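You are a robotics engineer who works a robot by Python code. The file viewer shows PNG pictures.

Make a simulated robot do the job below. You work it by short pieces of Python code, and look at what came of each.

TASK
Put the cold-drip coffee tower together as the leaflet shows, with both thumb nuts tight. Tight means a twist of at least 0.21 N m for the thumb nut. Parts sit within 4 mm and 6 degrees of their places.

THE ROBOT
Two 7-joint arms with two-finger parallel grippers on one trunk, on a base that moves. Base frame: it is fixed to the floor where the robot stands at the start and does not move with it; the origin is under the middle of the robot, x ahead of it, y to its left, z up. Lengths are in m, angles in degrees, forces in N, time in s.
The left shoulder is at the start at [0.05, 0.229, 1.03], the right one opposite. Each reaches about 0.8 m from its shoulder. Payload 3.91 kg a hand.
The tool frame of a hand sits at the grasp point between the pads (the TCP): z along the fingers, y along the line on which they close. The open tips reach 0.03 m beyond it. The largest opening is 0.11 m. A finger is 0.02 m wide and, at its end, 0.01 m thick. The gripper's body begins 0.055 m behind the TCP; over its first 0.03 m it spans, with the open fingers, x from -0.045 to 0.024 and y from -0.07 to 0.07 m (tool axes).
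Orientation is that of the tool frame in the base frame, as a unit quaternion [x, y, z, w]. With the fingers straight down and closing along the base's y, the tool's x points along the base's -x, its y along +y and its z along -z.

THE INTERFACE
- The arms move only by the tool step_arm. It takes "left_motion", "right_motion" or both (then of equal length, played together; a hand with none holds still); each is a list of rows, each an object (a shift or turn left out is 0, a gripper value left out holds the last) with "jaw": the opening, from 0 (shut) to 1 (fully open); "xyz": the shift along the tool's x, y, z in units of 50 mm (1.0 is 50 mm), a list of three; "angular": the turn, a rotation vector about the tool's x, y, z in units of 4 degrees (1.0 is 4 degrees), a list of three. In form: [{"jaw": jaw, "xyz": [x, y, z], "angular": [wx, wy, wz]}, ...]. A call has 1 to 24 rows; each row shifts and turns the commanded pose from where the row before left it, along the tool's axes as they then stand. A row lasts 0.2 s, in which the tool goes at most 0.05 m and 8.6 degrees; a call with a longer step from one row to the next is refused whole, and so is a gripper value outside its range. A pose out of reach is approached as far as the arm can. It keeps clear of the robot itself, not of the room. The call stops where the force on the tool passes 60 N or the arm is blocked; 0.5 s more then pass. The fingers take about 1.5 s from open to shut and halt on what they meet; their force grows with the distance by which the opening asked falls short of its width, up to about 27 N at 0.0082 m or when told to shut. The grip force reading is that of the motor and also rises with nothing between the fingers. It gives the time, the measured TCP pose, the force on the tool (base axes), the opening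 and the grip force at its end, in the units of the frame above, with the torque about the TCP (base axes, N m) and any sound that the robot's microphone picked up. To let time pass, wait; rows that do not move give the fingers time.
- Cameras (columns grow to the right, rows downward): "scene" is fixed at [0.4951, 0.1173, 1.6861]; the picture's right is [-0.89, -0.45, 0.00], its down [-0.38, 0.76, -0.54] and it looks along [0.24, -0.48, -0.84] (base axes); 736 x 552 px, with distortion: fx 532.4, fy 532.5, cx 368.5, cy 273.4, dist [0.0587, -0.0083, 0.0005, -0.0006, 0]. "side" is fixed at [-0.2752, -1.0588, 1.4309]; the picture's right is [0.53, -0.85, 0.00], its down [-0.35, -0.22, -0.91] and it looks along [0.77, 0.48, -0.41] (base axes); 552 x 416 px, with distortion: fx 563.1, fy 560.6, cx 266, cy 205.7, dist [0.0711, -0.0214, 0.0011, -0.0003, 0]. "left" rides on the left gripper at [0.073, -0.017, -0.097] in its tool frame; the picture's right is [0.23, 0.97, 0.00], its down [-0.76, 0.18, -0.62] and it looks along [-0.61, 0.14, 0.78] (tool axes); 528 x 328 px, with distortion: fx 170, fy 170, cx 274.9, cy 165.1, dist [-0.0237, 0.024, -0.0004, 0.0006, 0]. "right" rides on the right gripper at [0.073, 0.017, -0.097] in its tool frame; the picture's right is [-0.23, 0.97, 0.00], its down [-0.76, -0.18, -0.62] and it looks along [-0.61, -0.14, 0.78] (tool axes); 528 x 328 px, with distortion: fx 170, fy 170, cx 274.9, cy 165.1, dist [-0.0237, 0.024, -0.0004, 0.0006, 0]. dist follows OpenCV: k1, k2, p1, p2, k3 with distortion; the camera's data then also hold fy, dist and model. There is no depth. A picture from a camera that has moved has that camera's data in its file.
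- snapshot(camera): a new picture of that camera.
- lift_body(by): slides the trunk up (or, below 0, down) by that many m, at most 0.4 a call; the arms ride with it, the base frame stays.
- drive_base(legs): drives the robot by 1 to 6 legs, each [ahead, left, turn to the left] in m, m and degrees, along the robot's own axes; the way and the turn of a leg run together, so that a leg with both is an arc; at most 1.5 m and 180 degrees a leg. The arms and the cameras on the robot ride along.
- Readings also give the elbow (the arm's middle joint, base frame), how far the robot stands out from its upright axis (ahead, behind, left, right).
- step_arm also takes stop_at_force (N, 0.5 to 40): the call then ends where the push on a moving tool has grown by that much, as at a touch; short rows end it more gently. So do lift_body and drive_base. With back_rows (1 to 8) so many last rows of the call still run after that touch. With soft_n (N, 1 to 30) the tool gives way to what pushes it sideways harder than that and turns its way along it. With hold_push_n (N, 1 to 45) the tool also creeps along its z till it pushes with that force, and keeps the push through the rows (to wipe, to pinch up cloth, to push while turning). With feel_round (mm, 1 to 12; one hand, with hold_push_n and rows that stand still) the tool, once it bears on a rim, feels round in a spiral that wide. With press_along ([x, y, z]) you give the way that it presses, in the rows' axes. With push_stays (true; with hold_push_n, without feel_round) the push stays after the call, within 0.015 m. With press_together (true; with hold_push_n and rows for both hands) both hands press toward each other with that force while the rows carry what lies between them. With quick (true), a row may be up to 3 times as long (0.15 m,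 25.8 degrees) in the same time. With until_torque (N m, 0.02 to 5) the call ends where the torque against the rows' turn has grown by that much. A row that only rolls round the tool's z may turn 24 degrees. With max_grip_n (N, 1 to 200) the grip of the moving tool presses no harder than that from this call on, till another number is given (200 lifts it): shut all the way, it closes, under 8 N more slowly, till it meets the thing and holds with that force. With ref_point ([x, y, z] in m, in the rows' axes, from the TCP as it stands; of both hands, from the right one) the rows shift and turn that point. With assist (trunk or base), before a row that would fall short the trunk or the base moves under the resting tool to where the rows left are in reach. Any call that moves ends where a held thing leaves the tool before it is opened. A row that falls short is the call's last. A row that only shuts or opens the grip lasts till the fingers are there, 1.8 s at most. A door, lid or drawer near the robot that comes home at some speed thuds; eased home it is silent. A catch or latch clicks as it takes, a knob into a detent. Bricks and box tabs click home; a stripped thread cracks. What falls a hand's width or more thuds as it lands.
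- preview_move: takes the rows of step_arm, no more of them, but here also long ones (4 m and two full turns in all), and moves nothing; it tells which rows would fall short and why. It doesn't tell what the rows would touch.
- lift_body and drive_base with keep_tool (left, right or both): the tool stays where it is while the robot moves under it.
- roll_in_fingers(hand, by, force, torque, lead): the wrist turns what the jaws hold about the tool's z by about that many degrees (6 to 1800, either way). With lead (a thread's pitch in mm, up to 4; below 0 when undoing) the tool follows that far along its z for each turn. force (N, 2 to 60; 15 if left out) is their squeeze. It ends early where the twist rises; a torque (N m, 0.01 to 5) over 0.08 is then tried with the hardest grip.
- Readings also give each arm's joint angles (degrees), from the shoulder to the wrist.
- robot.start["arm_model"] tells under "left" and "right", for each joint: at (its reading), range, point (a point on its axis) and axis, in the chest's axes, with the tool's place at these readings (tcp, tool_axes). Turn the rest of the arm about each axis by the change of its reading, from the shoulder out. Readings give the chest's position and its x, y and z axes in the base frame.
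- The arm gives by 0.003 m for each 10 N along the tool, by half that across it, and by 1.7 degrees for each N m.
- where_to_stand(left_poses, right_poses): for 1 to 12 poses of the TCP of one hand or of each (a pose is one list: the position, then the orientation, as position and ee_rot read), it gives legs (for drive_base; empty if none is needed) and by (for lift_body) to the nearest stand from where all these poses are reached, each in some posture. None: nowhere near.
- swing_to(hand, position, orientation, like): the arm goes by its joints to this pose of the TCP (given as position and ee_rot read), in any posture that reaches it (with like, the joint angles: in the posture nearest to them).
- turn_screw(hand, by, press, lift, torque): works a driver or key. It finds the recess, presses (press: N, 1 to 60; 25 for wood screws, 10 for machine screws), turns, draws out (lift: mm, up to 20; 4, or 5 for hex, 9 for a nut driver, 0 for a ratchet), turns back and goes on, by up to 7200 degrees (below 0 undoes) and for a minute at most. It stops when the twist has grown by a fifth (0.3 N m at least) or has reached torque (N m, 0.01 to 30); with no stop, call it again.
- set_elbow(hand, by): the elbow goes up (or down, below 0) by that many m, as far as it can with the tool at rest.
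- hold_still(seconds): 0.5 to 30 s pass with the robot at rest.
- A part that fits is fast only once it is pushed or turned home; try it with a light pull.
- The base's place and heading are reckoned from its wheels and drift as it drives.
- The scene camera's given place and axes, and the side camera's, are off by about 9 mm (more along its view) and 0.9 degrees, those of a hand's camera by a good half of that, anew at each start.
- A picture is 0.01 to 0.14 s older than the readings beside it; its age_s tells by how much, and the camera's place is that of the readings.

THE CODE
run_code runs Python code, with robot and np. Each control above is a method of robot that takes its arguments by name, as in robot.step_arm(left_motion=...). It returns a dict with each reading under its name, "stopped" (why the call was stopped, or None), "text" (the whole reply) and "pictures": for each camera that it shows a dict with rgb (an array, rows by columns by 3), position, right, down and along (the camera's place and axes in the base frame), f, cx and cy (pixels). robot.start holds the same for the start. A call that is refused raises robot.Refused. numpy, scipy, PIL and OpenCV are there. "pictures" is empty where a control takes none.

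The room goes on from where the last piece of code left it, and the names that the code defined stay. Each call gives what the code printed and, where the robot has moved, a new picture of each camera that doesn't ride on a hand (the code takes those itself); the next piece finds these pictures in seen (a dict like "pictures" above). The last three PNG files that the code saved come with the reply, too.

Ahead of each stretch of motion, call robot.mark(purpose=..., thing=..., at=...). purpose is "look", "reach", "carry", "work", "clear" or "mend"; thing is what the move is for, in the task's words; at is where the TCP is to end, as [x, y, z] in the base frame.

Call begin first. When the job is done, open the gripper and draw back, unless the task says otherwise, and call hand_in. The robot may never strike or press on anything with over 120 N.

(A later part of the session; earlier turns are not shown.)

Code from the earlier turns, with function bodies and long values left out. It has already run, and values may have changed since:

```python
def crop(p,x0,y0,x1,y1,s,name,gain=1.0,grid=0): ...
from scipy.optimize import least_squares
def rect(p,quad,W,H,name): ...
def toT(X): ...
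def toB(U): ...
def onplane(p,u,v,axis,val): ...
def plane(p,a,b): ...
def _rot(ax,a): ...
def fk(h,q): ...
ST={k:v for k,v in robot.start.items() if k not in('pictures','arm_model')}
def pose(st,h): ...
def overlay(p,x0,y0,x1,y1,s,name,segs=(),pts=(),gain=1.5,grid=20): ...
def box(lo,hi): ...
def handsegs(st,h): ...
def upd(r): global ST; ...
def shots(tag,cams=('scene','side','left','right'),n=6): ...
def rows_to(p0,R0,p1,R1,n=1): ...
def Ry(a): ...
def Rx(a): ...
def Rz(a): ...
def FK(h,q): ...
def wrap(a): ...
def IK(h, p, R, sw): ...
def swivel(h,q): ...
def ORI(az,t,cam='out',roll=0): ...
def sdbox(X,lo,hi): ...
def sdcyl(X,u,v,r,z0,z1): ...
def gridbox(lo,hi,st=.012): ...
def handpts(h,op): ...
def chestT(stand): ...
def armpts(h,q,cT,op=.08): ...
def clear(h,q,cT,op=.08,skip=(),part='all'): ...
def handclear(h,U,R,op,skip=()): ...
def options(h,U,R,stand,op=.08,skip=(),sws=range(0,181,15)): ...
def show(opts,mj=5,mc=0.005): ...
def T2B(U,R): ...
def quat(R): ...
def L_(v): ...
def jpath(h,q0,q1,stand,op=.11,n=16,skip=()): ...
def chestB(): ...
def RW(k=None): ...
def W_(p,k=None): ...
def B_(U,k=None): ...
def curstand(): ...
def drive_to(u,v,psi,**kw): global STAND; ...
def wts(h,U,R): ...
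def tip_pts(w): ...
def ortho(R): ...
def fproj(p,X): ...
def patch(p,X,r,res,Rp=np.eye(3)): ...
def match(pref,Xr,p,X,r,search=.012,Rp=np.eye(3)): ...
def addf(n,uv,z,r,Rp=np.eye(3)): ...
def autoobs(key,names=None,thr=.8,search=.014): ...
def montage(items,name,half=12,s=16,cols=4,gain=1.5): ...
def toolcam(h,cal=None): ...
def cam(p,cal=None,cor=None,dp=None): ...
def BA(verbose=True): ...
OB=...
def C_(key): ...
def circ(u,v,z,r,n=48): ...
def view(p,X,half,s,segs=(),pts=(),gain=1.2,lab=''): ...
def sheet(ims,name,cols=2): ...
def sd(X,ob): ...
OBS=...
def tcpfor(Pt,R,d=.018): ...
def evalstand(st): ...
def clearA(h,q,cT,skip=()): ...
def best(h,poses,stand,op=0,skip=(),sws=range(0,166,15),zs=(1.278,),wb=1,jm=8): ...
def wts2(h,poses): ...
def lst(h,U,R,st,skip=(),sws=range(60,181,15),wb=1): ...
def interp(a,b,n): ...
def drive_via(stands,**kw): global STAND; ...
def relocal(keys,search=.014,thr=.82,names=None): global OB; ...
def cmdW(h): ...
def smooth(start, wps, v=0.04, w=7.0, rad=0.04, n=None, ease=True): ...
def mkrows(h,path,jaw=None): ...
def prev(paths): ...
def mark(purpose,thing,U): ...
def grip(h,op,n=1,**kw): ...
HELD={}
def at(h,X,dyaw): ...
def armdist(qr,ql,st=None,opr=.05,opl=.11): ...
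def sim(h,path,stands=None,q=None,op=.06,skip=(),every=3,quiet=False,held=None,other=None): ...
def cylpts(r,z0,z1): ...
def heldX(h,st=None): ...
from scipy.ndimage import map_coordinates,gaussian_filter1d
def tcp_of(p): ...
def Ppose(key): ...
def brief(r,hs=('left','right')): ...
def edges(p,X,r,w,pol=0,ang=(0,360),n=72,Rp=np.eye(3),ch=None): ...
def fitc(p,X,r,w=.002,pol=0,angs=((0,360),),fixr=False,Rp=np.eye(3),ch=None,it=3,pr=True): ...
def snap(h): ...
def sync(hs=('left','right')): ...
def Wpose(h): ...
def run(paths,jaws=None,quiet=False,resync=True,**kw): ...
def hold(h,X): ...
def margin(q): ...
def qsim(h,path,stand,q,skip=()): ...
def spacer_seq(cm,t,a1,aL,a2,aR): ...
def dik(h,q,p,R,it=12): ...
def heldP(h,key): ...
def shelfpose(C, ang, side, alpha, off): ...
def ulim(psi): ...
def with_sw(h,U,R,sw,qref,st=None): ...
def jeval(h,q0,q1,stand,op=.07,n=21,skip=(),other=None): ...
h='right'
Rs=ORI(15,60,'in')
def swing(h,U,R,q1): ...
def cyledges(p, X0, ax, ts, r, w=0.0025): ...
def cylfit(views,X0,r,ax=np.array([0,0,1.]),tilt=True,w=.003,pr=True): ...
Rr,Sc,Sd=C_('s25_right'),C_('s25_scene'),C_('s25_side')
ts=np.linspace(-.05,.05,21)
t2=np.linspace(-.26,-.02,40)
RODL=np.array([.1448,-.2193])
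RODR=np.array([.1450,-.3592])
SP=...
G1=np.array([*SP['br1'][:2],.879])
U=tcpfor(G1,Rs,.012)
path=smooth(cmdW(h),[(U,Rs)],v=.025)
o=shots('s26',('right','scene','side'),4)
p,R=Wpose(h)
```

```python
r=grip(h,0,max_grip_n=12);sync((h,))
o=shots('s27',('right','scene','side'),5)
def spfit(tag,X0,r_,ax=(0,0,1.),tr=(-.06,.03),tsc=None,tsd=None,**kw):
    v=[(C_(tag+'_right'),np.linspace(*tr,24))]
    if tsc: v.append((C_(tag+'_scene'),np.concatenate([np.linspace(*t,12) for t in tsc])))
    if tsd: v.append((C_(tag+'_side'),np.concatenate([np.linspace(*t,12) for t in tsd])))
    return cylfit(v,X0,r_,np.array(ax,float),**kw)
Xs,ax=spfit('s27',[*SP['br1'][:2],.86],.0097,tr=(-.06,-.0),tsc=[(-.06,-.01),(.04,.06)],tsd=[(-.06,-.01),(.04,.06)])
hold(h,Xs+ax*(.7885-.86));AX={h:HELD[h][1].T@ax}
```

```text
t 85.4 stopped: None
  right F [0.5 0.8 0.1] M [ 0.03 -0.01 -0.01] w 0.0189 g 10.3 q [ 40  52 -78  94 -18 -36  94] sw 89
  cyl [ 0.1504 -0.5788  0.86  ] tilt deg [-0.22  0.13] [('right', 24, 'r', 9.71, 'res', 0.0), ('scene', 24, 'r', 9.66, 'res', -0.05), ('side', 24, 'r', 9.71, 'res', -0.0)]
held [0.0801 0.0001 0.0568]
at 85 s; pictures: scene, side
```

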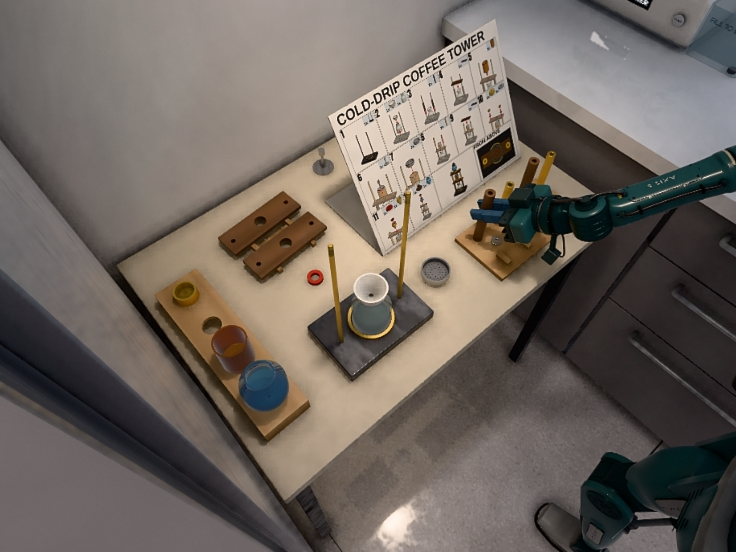

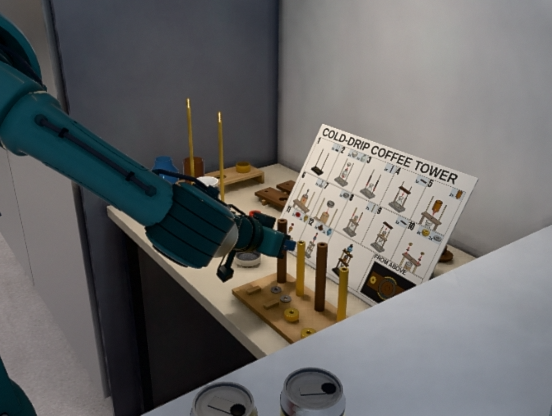

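```python
OBS.pop('br1');X0=heldX(h)[0]
wps=[at(h,X0+[0,0,.13],0),at(h,(.13,-.49,1.11),0),at(h,(.135,-.32,1.14),0),at(h,(*RODL,1.14),0),at(h,(*RODL,1.11),0)]
path=smooth(cmdW(h),wps,rad=.04);q=sim(h,path,op=.02,held=cylpts(.01,0,.14),every=3)
sim(h,smooth(path[-1],[at(h,(*RODL,.803),0)]),q=q,op=.032,every=3)
if prev({h:path}):
    mark('carry','wooden spacer',at(h,(*RODL,.803),0)[0]);r=run({h:path})
    o=shots('s28',('right','scene','side'),6);crop(o['right'],0,0,528,328,2.5,'a.png',1.2,40)
```

```text
2 [ 0.142 -0.581  0.983] [ 51  61 -80 108   0 -43  82] sw 90 err 0.0 (0.107, 'can1') (0.065, 'ye1') (0.043, 'ye1') 0.338
   5 [ 0.134 -0.547  1.09 ] [ 64  61 -78 120  18 -56  72] sw 85 err 0.0 (0.137, 'can1') (0.153, 'rodR') (0.115, 'ye1') 0.338
   8 [ 0.123 -0.498  1.192] [ 77  53 -73 123  33 -73  67] sw 80 err 0.0 (0.188, 'self') (0.13, 'rodR') (0.123, 'rodR') 0.338
   11 [ 0.124 -0.392  1.226] [ 83  32 -74 112  32 -84  70] sw 78 err 0.0 (0.195, 'self') (0.102, 'rodR') (0.033, 'rodR') 0.338
   14 [ 0.13  -0.279  1.238] [ 87  11 -76  93  30 -85  71] sw 79 err 0.0 (0.161, 'self') (0.118, 'rodL') (0.059, 'rodL') 0.317
   17 [ 0.136 -0.222  1.208] [ 85   1 -79  81  26 -81  73] sw 79 err 0.0 (0.138, 'self') (0.085, 'rodL') (0.011, 'rodL') 0.305
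  worst arm (0.092, 'ye1') hand (0.026, 'ye1') held (0.011, 'rodL') arms 0.305 err 0.0 end [ 85   1 -79  81  26 -81  73] sw 79
   2 [ 0.136 -0.222  1.117] [ 77   2 -86  80  18 -76  80] sw 79 err 0.0 (0.105, 'rodL') (0.012, 'rodL')  0.273
   5 [ 0.136 -0.222  1.011] [ 68   0 -92  71   8 -67  87] sw 79 err 0.0 (0.079, 'rodL') (0.012, 'rodL')  0.258
   8 [ 0.136 -0.222  0.913] [ 59  -6 -97  55  -1 -57  95] sw 78 err 0.0 (0.072, 'funnelT') (0.007, 'funnelT')  0.25
   9 [ 0.136 -0.222  0.901] [ 58  -7 -98  53  -2 -55  96] sw 78 err 0.0 (0.065, 'funnelT') (0.007, 'funnelT')  0.251
  worst arm (0.065, 'funnelT') hand (0.007, 'funnelT') held (9, '') arms 0.25 err 0.0 end [ 58  -7 -98  53  -2 -55  96] sw 78
every row is in reach
right at [ 0.1356 -0.223   1.2084] track err mm [-0.2 -1.4  0.7] deg [ 0.41 -0.17 -0.02]
t 89.4 stopped: None
  right F [-0.4 -0.7 -0.1] M [-0.    0.01  0.02] w 0.0189 g 10.2 q [ 86   2 -80  81  27 -80  74] sw 80
at 89 s; pictures: scene, side, a.png
```

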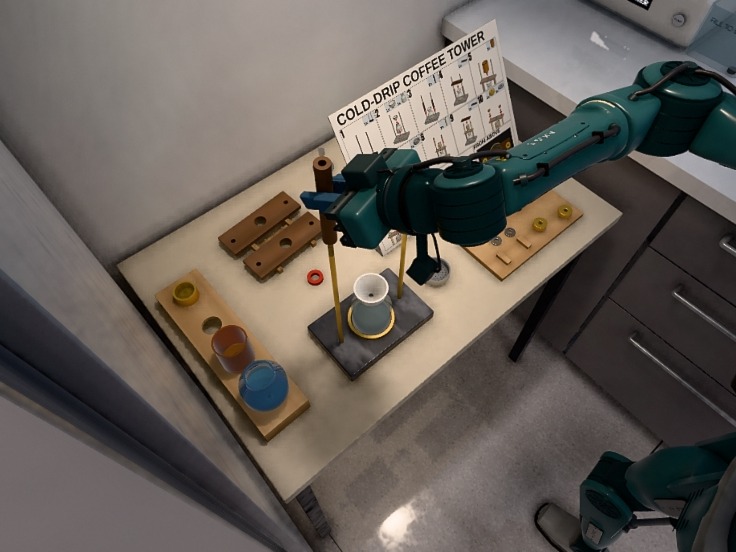

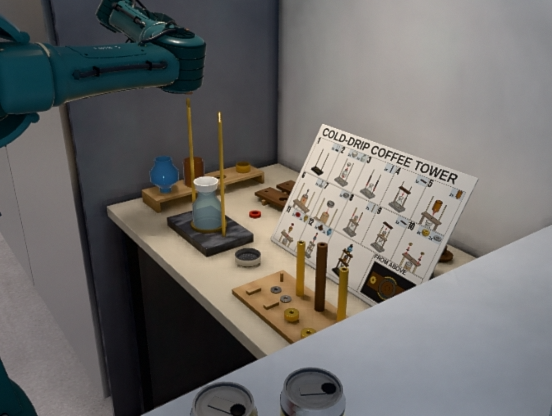

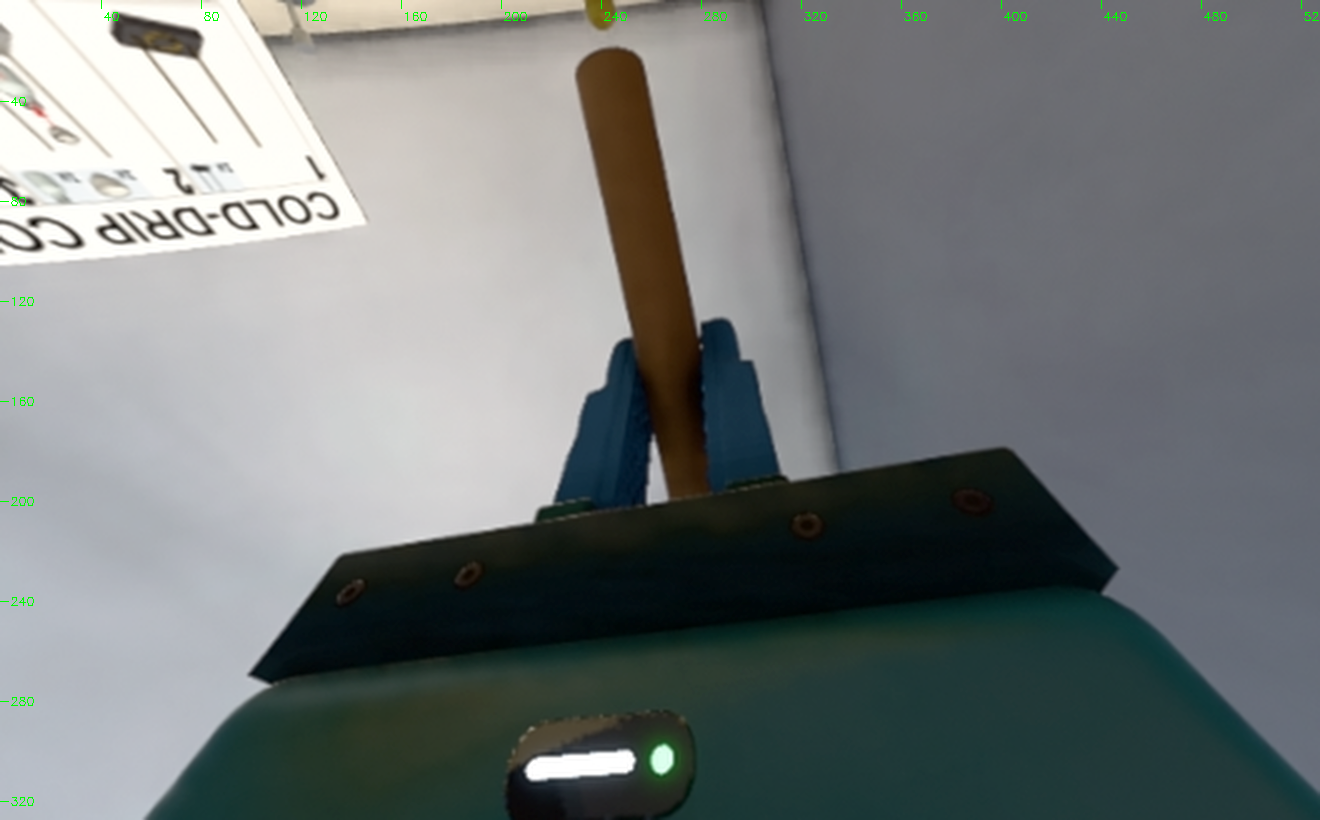

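```python
def lat(p,X0,ts,r_,w=.003,ax=np.array([0,0,1.])):
    X0=np.array(X0,float);e=cyledges(p,X0,ax,ts,r_,w)
    if len(e)<3: return None
    X1=X0+e[len(e)//2,4:]*np.median(e[:,1]);e2=cyledges(p,X1,ax,ts,r_,min(w,.002))
    if len(e2)<3: return None
    y=e2[:,1]+np.median(e[:,1]);f=lambda x:x[0]+x[1]*e2[:,0]-y;s=least_squares(f,[np.median(y),0],loss='cauchy',f_scale=.0002,x_scale=.001)
    return dict(n=e2[len(e2)//2,4:6],a=s.x[0],b=s.x[1],med=float(np.median(y)),r=float(np.median(e2[:,2])),k=len(e2),sd=float(np.median(np.abs(s.fun))))
def spacer_off(tag,rod,r_,spec):
    Xb,Rr_=heldP('right',tag+'_right');print('model bottom',Xb.round(4),'axis deg',np.degrees(Rr_[:2,2]).round(2));N_=[];y=[];yb=[]
    for c,(ts,tr) in spec.items():
        p=C_(tag+'_'+c);a=lat(p,[*rod,Xb[2]],np.linspace(*ts,20),r_,.004);b=lat(p,[*rod,1.1],np.linspace(*tr,14),.004,.0025)
        if a is None or b is None: print(c,'none',a,b);continue
        sp=a['a'] if ts[1]-ts[0]>.02 else a['med']
        print(c,'n',a['n'].round(2),'spacer',round(sp*1e3,2),'tilt',round(np.degrees(a['b']),2),'r',round(a['r']*1e3,2),'sd',round(a['sd']*1e3,2),'| rod',round(b['med']*1e3,2),'r',round(b['r']*1e3,2),'sd',round(b['sd']*1e3,2),'| model',round(a['n']@(Xb[:2]-rod)*1e3,2));N_.append(a['n']);y.append(sp-b['med'])
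    d=np.linalg.lstsq(np.array(N_),np.array(y),rcond=None)[0];print('offset mm',(d*1e3).round(2),'res',((np.array(N_)@d-y)*1e3).round(2));return d
d=spacer_off('s28',RODL,.0097,{'right':((.004,.07),(-.016,-.003)),'scene':((.004,.05),(-.08,-.03)),'side':((.001,.006),(-.06,-.02))})
Xb,_=heldP('right','s28_right');sg=[circ(*Xb,.0097,24),circ(*RODL,1.1,.004,16)]
sheet([view(C_('s28_right'),Xb,22,14,sg),view(C_('s28_scene'),Xb+[0,0,.01],22,14,sg),view(C_('s28_side'),Xb,15,20,sg,gain=1.6)],'a.png')
```

```text
model bottom [ 0.1449 -0.22    1.1107] axis deg [-0.17 -0.41]
right none {'n': array([ 0.1061, -0.9944]), 'a': np.float64(0.0006151259519095331), 'b': np.float64(0.005727742635343622), 'med': 0.0008360877464234349, 'r': 0.009740609884382231, 'k': 20, 'sd': 1.2667297726102458e-05} None
scene n [-0.54 -0.84] spacer 0.24 tilt 1.64 r 9.73 sd 0.11 | rod 0.18 r 3.94 sd 0.07 | model 0.53
side n [ 0.89 -0.46] spacer 1.15 tilt -9.68 r 9.4 sd 0.12 | rod 1.13 r 3.06 sd 0.16 | model 0.41
offset mm [-0.01 -0.07] res [ 0. -0.]
at 89 s; pictures: a.png
```

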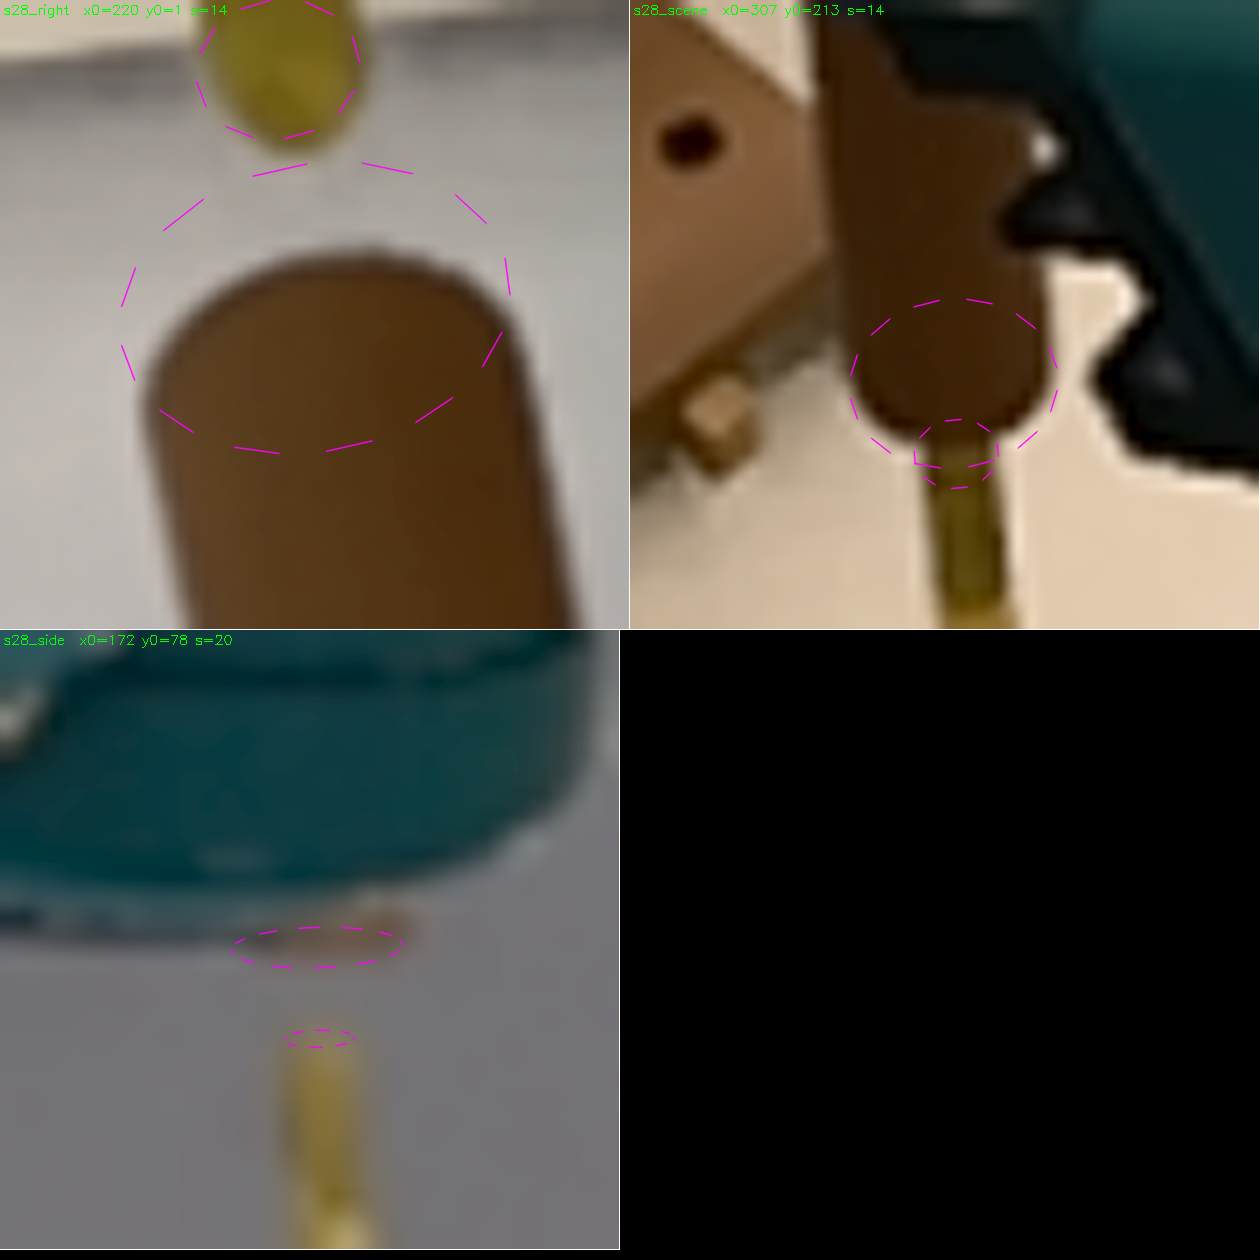

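```python
p,R=Wpose(h);Xb,Rr_=heldX(h)
HELD[h]=(R.T@(np.array([RODL[0]+.0007,RODL[1]-.0004,Xb[2]+.0045])-p),HELD[h][1])
path=smooth(cmdW(h),[at(h,(*RODL,1.108),0),at(h,(*RODL,1.08),0)],v=.004,rad=0,ease=False)
r=run({h:path},stop_at_force=4);print(heldX(h)[0],np.degrees(heldX(h)[1][:2,2]))
```

```text
right at [ 0.1351 -0.2219  1.1766] track err mm [-0.  -0.   3.3] deg [ 0.12 -0.04  0.01]
t 91.6 stopped: None
  right F [-0.8  0.   4.3] M [0.05 0.03 0.01] w 0.0187 g 10.0 q [ 83   2 -82  81  24 -79  76] sw 80
[ 0.1448 -0.2191  1.0833] [-0.0354 -0.1215]
at 92 s; pictures: scene, side
```

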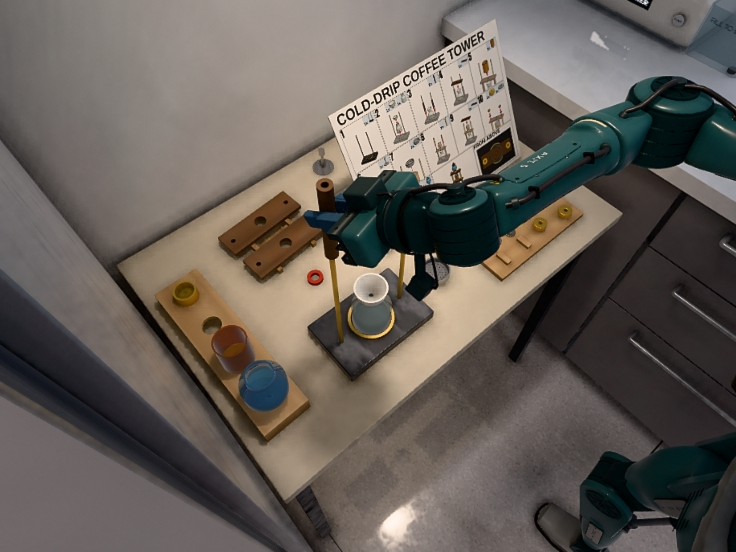

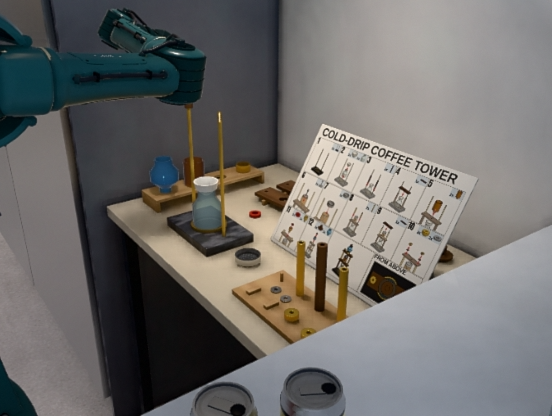

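```python
o=shots('s29',('right','scene','side'),5)
Xb,_=heldP('right','s29_right');sg=[circ(*Xb,.0097,24),circ(*RODL,1.1,.004,16),circ(Xb[0],Xb[1],Xb[2]+.136,.0097,24)]
Xb8,_=heldP('right','s28_right');sg8=[circ(*Xb8,.0097,24),circ(Xb8[0],Xb8[1],Xb8[2]+.136,.0097,24)]
sheet([view(C_('s29_right'),Xb,31,10,sg),view(C_('s29_scene'),Xb+[0,0,.07],52,6,sg),view(C_('s28_right'),Xb8,31,10,sg8),view(C_('s28_scene'),Xb8+[0,0,.07],52,6,sg8)],'a.png')
r=upd(robot.hold_still(seconds=0.5));brief(r,(h,))
```

```text
t 92.1 stopped: None
  right F [-0.   0.3  3.4] M [ 0.01 -0.06 -0.03] w 0.0187 g 10.0 q [ 83   2 -82  81  24 -79  76] sw 80
at 92 s; pictures: scene, side, a.png
```

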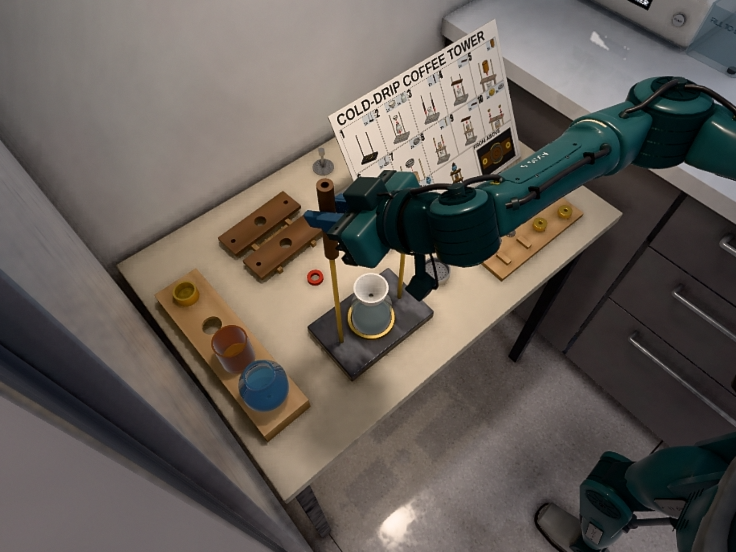

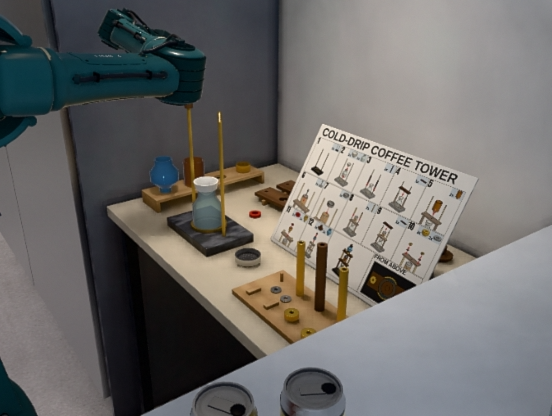

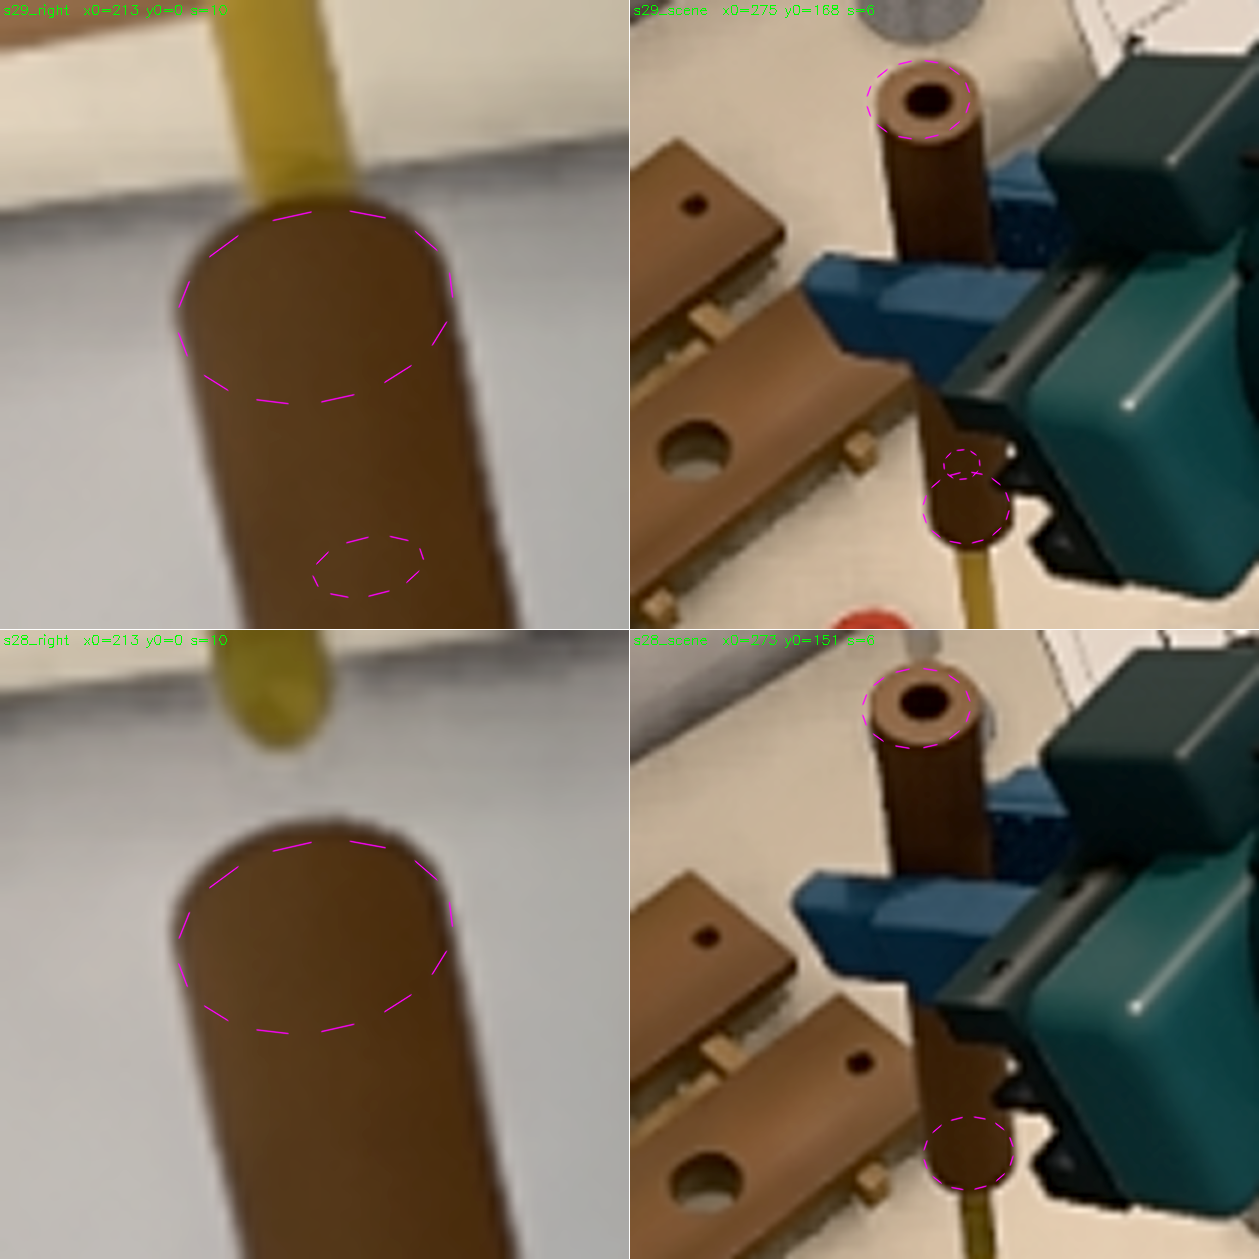

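```python
d=spacer_off('s29',RODL,.0097,{'right':((.004,.07),(-.036,-.027)),'scene':((.0,.012),(-.10,-.04))})
for tg in('s28','s29'):
    Xb,Rr_=heldP('right',tg+'_right');a=lat(C_(tg+'_scene'),[*RODL,Xb[2]],np.linspace(.108,.13,12),.0097,.004);print(a);X,_=fitc(C_(tg+'_scene'),[*RODL,Xb[2]+.136],.0046,.003,1);print((X[:2]-RODL)*1e3,(Xb+Rr_[:,2]*.136)[:2]*1e3-RODL*1e3)
crop(o['side'],170,80,210,125,24,'a.png',1.6)
```

```text
model bottom [ 0.1448 -0.2191  1.0833] axis deg [-0.04 -0.12]
right n [ 0.11 -0.99] spacer -0.09 tilt 0.11 r 9.75 sd 0.01 | rod -1.08 r 3.82 sd 0.01 | model -0.15
scene n [-0.54 -0.84] spacer -0.75 tilt -0.85 r 8.09 sd 0.08 | rod 0.16 r 3.69 sd 0.08 | model -0.15
offset mm [ 2.8 -0.7] res [ 0. -0.]
{'n': array([-0.5401, -0.8416]), 'a': np.float64(0.0015108967021976762), 'b': np.float64(-0.0009834334928379678), 'med': 0.0013761802714664676, 'r': 0.009794942537871857, 'k': 12, 'sd': 7.75458374649581e-05}
   fit s28 scene [ 0.1457 -0.2217  1.2512] r 0.0046 mad mm 0.06 72
[ 0.8622 -2.4316] [ 0.3067 -1.3792]
{'n': array([-0.5407, -0.8412]), 'a': np.float64(0.002098090856919161), 'b': np.float64(-0.00355403199267684), 'med': 0.0016865700405921833, 'r': 0.00986516468438215, 'k': 12, 'sd': 9.836801338482411e-05}
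   fit s29 scene [ 0.1432 -0.2204  1.2193] r 0.0046 mad mm 0.05 72
[-1.608  -1.0935] [-0.0433 -0.1377]
at 92 s; pictures: a.png
```

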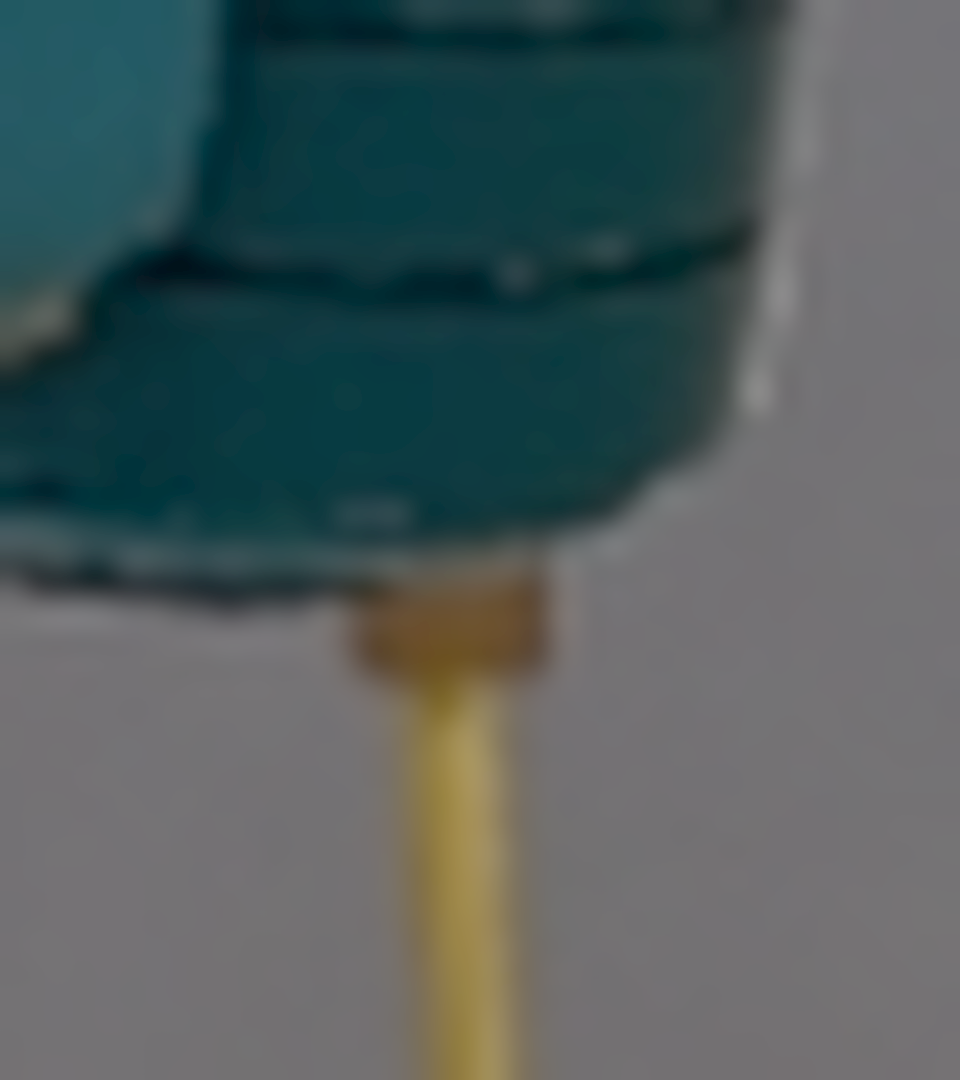

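```python
p,R=cmdW(h);p1=p+[.0009,.0011,0]
path=[(p1,R),(p1,R)]+[(p1-[0,0,.003*i],R) for i in range(1,3)]+[(p1-[0,0,.006+.005*i],R) for i in range(1,7)]
r=run({h:path},stop_at_force=4);print(heldX(h)[0],np.degrees(heldX(h)[1][:2,2]))
o=shots('s30',('right','scene','side'),5)
d=spacer_off('s30',RODL,.0097,{'right':((.004,.07),(heldX(h)[0][2]-1.1-.019,heldX(h)[0][2]-1.1-.011)),'side':((.001,.006),(-.12,-.07))})
```

```text
right at [ 0.1365 -0.2212  1.1396] track err mm [ 0.5 -0.4 -1. ] deg [-0.06  0.03  0.21]
t 94.5 stopped: None
  right F [-0.5  0.4  0. ] M [-0.02  0.04  0.01] w 0.0184 g 10.7 q [ 80   2 -85  80  21 -76  79] sw 80
[ 0.1461 -0.2185  1.0463] [-0.0098 -0.066 ]
model bottom [ 0.1461 -0.2185  1.0463] axis deg [-0.01 -0.07]
right n [ 0.11 -0.99] spacer -0.43 tilt -0.0 r 9.65 sd 0.02 | rod -0.55 r 3.93 sd 0.0 | model -0.67
side n [ 0.89 -0.46] spacer 0.77 tilt 0.1 r 9.73 sd 0.03 | rod 0.19 r 3.71 sd 0.17 | model 0.83
offset mm [ 0.64 -0.05] res [-0.  0.]
at 94 s; pictures: scene, side
```

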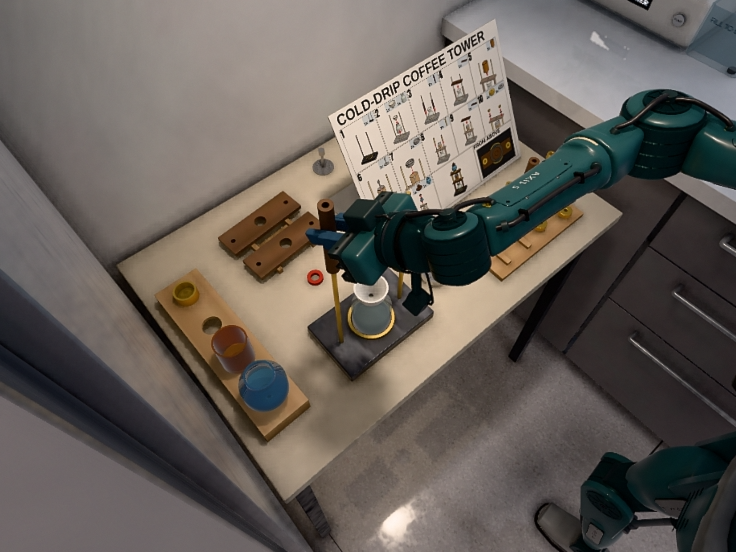

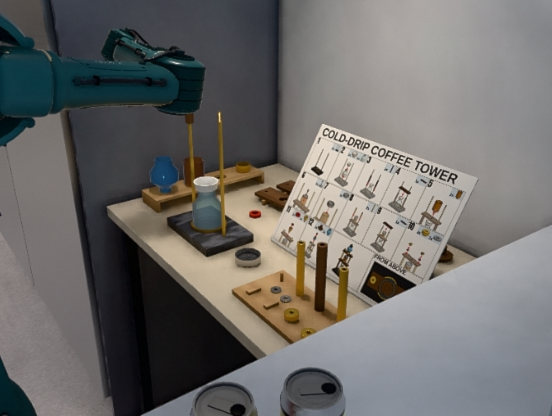

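```python
p,R=cmdW(h);zb=heldX(h)[0][2];pe=p+[-.0006,0,.802-zb];print(pe,handclear(h,pe,R,.032)[:3])
r=run({h:smooth((p,R),[(pe+[0,0,.018],R)],v=.015)},resync=False);print(heldX(h)[0])
if not r['stopped'] and np.linalg.norm(ST['right_force'])<5:
    p,R=cmdW(h);r=run({h:[(p-[0,0,.004*i],R) for i in range(1,8)]},stop_at_force=4);print(heldX(h)[0])
o=shots('s31',('right','scene','side'),4)
Xb,_=heldP('right','s31_right');sg=[circ(*RODL,.8025,.0097,24)]
sheet([view(C_('s31_right'),Xb,31,10,sg),view(C_('s31_scene'),Xb+[0,0,.02],31,10,sg)],'a.png')
```

```text
[ 0.1359 -0.2212  0.8953] [(0.007, 'funnelT'), (0.012, 'rodL'), (0.014, 'carafeT')]
right at [ 0.1356 -0.2216  0.9123] track err mm [-0.3 -0.4 -1. ] deg [ 0.01  0.01 -0.1 ]
t 98.1 stopped: None
  right F [1.2 1.9 1.1] M [ 0.05 -0.02 -0.03] w 0.0184 g 10.9 q [ 59  -6 -98  55  -1 -56  96] sw 78
[ 0.1453 -0.2188  0.819 ]
right at [ 0.1351 -0.221   0.8971] track err mm [-0.8  0.3 11.9] deg [ 0.01  0.09 -0.1 ]
t 99.7 stopped: stopped in row 6 (right hand): the force on the tool changed by as much as was asked; the commanded pose now lies on the row's line, as far along as the tool got
  right F [0.3 1.1 0.1] M [ 0.05  0.   -0.01] w 0.0184 g 10.2 q [ 57  -7 -98  51  -3 -54  96] sw 78
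  > stopped in row 6 (right hand): the force on the tool changed by as much as was asked; the commanded pose now lies on the row's line, as far along as the tool got
[ 0.1446 -0.2182  0.8038]
at 100 s; pictures: scene, side, a.png
```

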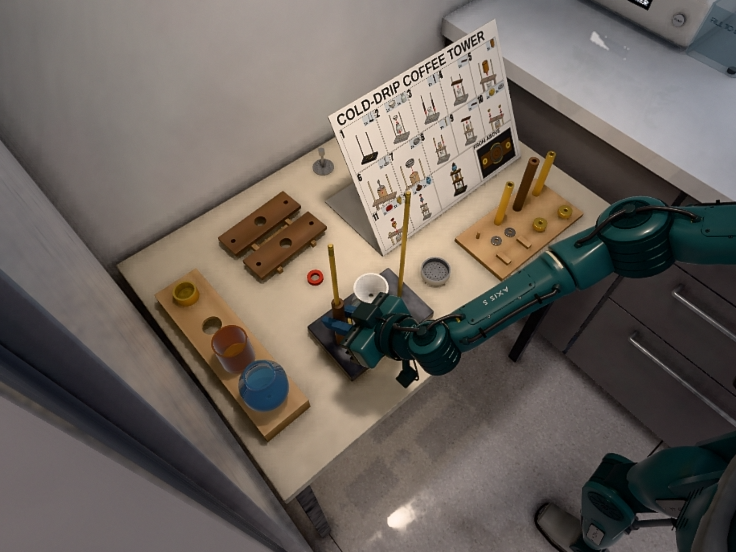

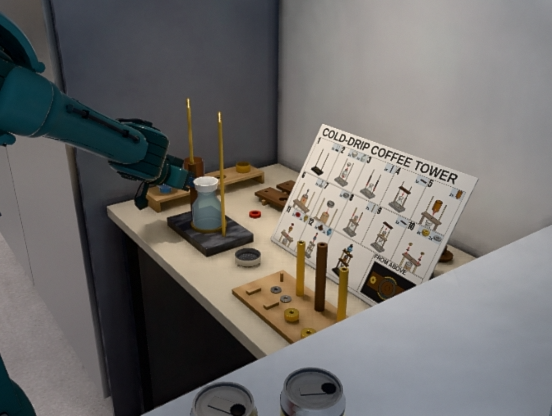

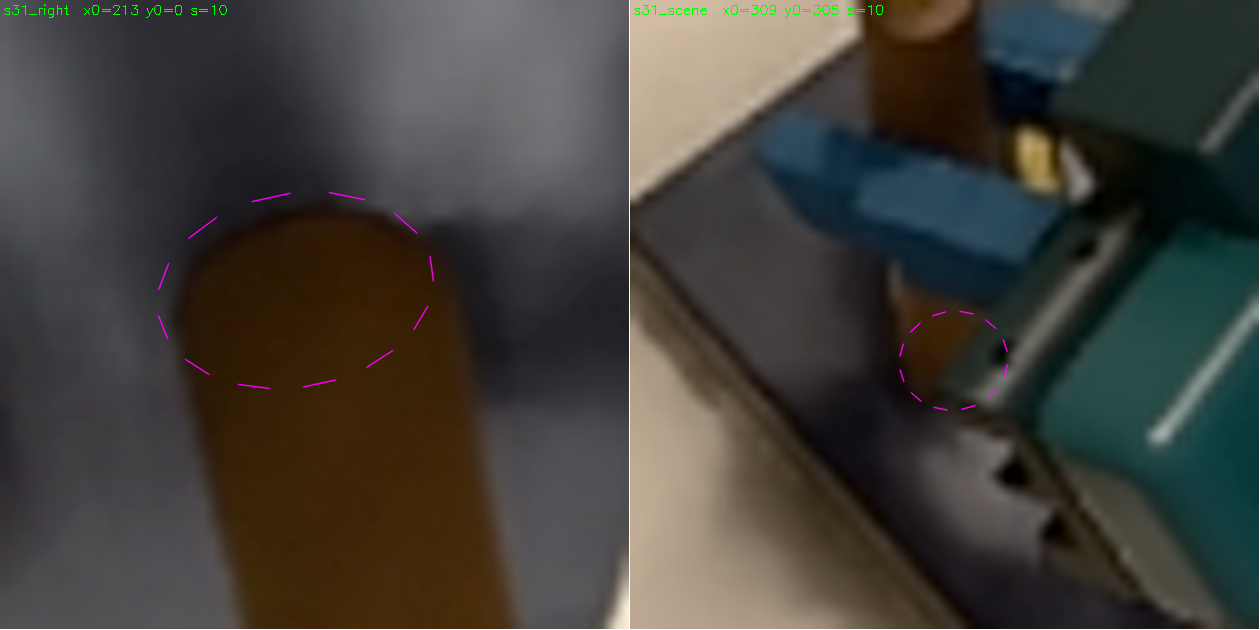

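```python
p,R=cmdW(h);OBS['spL']=('c',*RODL,.01,.8,.94)
R2_=ORI(5,60,'in');G2=np.array([*SP['br2'][:2],.879]);U=tcpfor(G2,R2_,.012)
wps=[(p-R[:,2]*.09,R),(np.array([.035,-.47,.955]),ORI(10,60,'in')),(U-R2_[:,2]*.10,R2_),(U,R2_)]
path=smooth((p,R),wps,v=.04,rad=.04);sim(h,path,op=.036,skip=['br2','spL','rodL'],every=3)
if prev({h:path}):
    mark('clear','wooden spacer',wps[0][0]);r=grip(h,.033)
    mark('reach','wooden spacer',U);r=run({h:path},{h:[None]*6+[.04]*(len(path)-6)})
    o=shots('s32',('right',),4);a=lat(C_('s32_right'),[*SP['br2'][:2],.86],np.linspace(-.06,0,20),.0097);print(a);p,R=Wpose(h);print('axis in tool',R.T@(G2-p))
```

```text
2 [ 0.06  -0.257  0.942] [ 58   5 -98  84  -3 -75  96] sw 75 err 0.0 (0.122, 'self') (0.024, 'funnelT')  0.235
   5 [ 0.046 -0.371  0.949] [  58   25 -100  106   -7  -80   99] sw 79 err 0.0 (0.163, 'self') (0.063, 'funnelT')  0.312
   8 [ 0.037 -0.486  0.953] [  58   45 -103  119  -12  -76  102] sw 88 err 0.0 (0.149, 'self') (0.121, 'rodR')  0.338
   11 [ 0.046 -0.601  0.944] [  57   64 -105  121  -18  -62  108] sw 103 err 0.0 (0.108, 'can1') (0.072, 'ye1')  0.338
   14 [ 0.071 -0.705  0.926] [  56   75 -105  111  -26  -45  117] sw 115 err 0.0 (0.107, 'can1') (0.049, 'ye2')  0.338
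   17 [ 0.141 -0.7    0.885] [  56   63 -104   92  -26  -38  121] sw 114 err 0.0 (0.093, 'ye2') (0.019, 'ye2')  0.338
  worst arm (0.083, 'funnelT') hand (0.005, 'funnelT') held (9, '') arms 0.234 err 0.0 end [  56   63 -104   92  -26  -38  121] sw 114
every row is in reach
t 100.3 stopped: None
  right F [-0.   0.1 -0.1] M [ 0.02  0.01 -0.03] w 0.0335 g 0.0 q [ 57  -7 -98  52  -3 -54  96] sw 78
right at [ 0.1395 -0.7013  0.8884] track err mm [-1.1 -1.5  3.4] deg [-0.17 -0.08 -0.11]
t 104.4 stopped: None
  right F [0.7 0.1 0.6] M [ 0.01 -0.04 -0.01] w 0.0402 g 0.1 q [  56   63 -103   92  -26  -38  120] sw 113
{'n': array([-0.0578, -0.9983]), 'a': np.float64(-0.00023175087895032246), 'b': np.float64(-0.002026535679381056), 'med': -0.00013623680780960878, 'r': 0.00976350561811114, 'k': 20, 'sd': 5.262805449190822e-05}
axis in tool [0.0023 0.0015 0.0148]
at 104 s; pictures: scene, side
```

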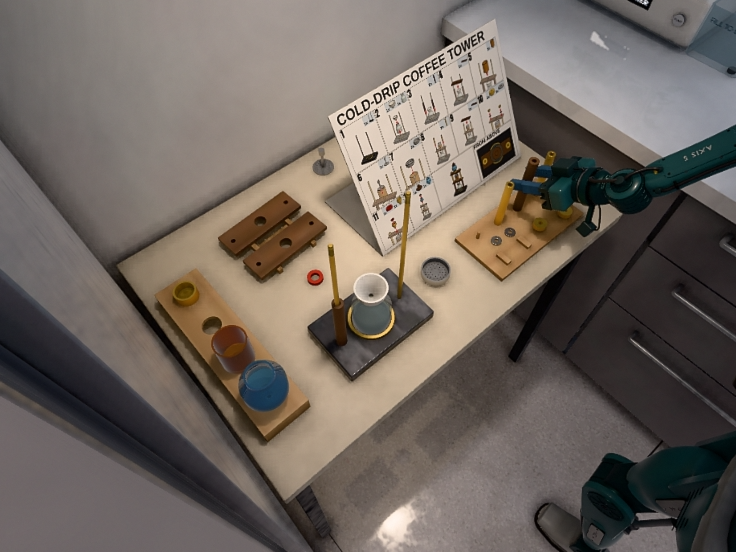

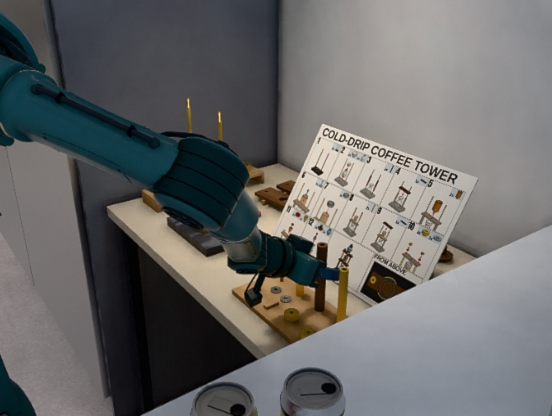

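```python
def close_at(h,dU,n=18,op=0):
    p,R=cmdW(h);rows,stt=mkrows(h,[(p+dU,R)],op);rows.append({'jaw':op/.11})
    r=upd(robot.step_arm(**{h+'_motion':rows},max_grip_n=n));sync((h,));brief(r,(h,));return r
r=close_at(h,R@[0,.0015,0],12)
o=shots('s33',('right','scene','side'),5)
Xs,ax=spfit('s33',[*SP['br2'][:2],.86],.0097,tr=(-.06,-.0),tsc=[(-.06,-.01),(.045,.06)],tsd=[(-.06,-.01),(.04,.06)])
hold(h,Xs+ax*(.7925-.86))
p,R=Wpose(h);print('perp dist of axis from TCP',(Xs-p)@R[:,2]*0+np.cross(R[:,1],[0,0,1])@(Xs-p),'lat',R[:,1]@(Xs-p))
OBS.pop('br2');X0=heldX(h)[0]
wps=[at(h,X0+[0,0,.14],0),at(h,(.14,-.62,1.08),5),at(h,(.143,-.43,1.14),12),at(h,(*RODR,1.14),12),at(h,(*RODR,1.11),12)]
path=smooth(cmdW(h),wps,rad=.04);q=sim(h,path,op=.02,held=cylpts(.01,0,.14),every=3)
sim(h,smooth(path[-1],[at(h,(*RODR,.803),12)]),q=q,op=.033,every=3)
print([(dy,handclear(h,*at(h,(*RODR,.803),dy),.033)[0]) for dy in(-15,-5,0,5,12,20)])
```

```text
t 105.3 stopped: None
  right F [0.3 0.2 0. ] M [-0.   -0.02  0.01] w 0.0241 g 0.0 q [  56   63 -103   92  -25  -38  120] sw 113
  cyl [ 0.1509 -0.6986  0.86  ] tilt deg [-0.14  0.04] [('right', 24, 'r', 9.75, 'res', -0.01), ('scene', 24, 'r', 9.64, 'res', 0.1), ('side', 24, 'r', 9.7, 'res', 0.01)]
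held [ 0.076  -0.0001  0.0566]
perp dist of axis from TCP 0.010995564352636605 lat -0.0003617120581154336
   2 [ 0.14  -0.699  0.983] [  69   73 -104  107   -7  -39  102] sw 108 err 0.0 (0.124, 'can1') (0.061, 'ye1') (0.042, 'ye2') 0.338
   5 [ 0.135 -0.666  1.09 ] [  84   78 -102  119   17  -45   81] sw 99 err 0.0 (0.145, 'can1') (0.158, 'ye1') (0.088, 'ye1') 0.338
   8 [ 0.129 -0.601  1.18 ] [ 95  71 -97 125  35 -57  71] sw 92 err 0.0 (0.199, 'appl') (0.221, 'rodR') (0.179, 'ye1') 0.338
   11 [ 0.131 -0.493  1.215] [ 99  53 -94 120  39 -67  75] sw 93 err 0.0 (0.195, 'self') (0.139, 'rodR') (0.119, 'rodR') 0.338
   14 [ 0.134 -0.382  1.233] [100  32 -92 109  40 -73  79] sw 95 err 0.0 (0.203, 'self') (0.109, 'rodR') (0.039, 'rodR') 0.338
   16 [ 0.134 -0.362  1.204] [ 97  29 -94 107  36 -72  82] sw 95 err 0.0 (0.197, 'self') (0.081, 'rodR') (0.012, 'rodR') 0.338
  worst arm (0.102, 'ye2') hand (0.028, 'ye1') held (0.012, 'rodR') arms 0.338 err 0.0 end [ 97  29 -94 107  36 -72  82] sw 95
   2 [ 0.134 -0.362  1.114] [  88   28 -100  106   23  -69   90] sw 95 err 0.0 (0.104, 'rodR') (0.012, 'rodR')  0.338
   5 [ 0.134 -0.362  1.007] [  76   25 -105   98    9  -64   97] sw 95 err 0.0 (0.081, 'rodR') (0.012, 'rodR')  0.338
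   8 [ 0.134 -0.362  0.91 ] [  66   20 -109   84   -3  -58  105] sw 95 err 0.0 (0.081, 'rodR') (0.012, 'funnelT')  0.338
   9 [ 0.134 -0.362  0.897] [  64   19 -109   82   -4  -57  106] sw 95 err 0.0 (0.081, 'rodR') (0.008, 'carafeT')  0.338
  worst arm (0.081, 'rodR') hand (0.008, 'carafeT') held (9, '') arms 0.338 err 0.0 end [  64   19 -109   82   -4  -57  106] sw 95
[(-15, (0.008, 'funnelT')), (-5, (0.009, 'funnelT')), (0, (0.009, 'carafeT')), (5, (0.008, 'carafeT')), (12, (0.008, 'carafeT')), (20, (0.008, 'carafeT'))]
at 106 s; pictures: scene, side
```

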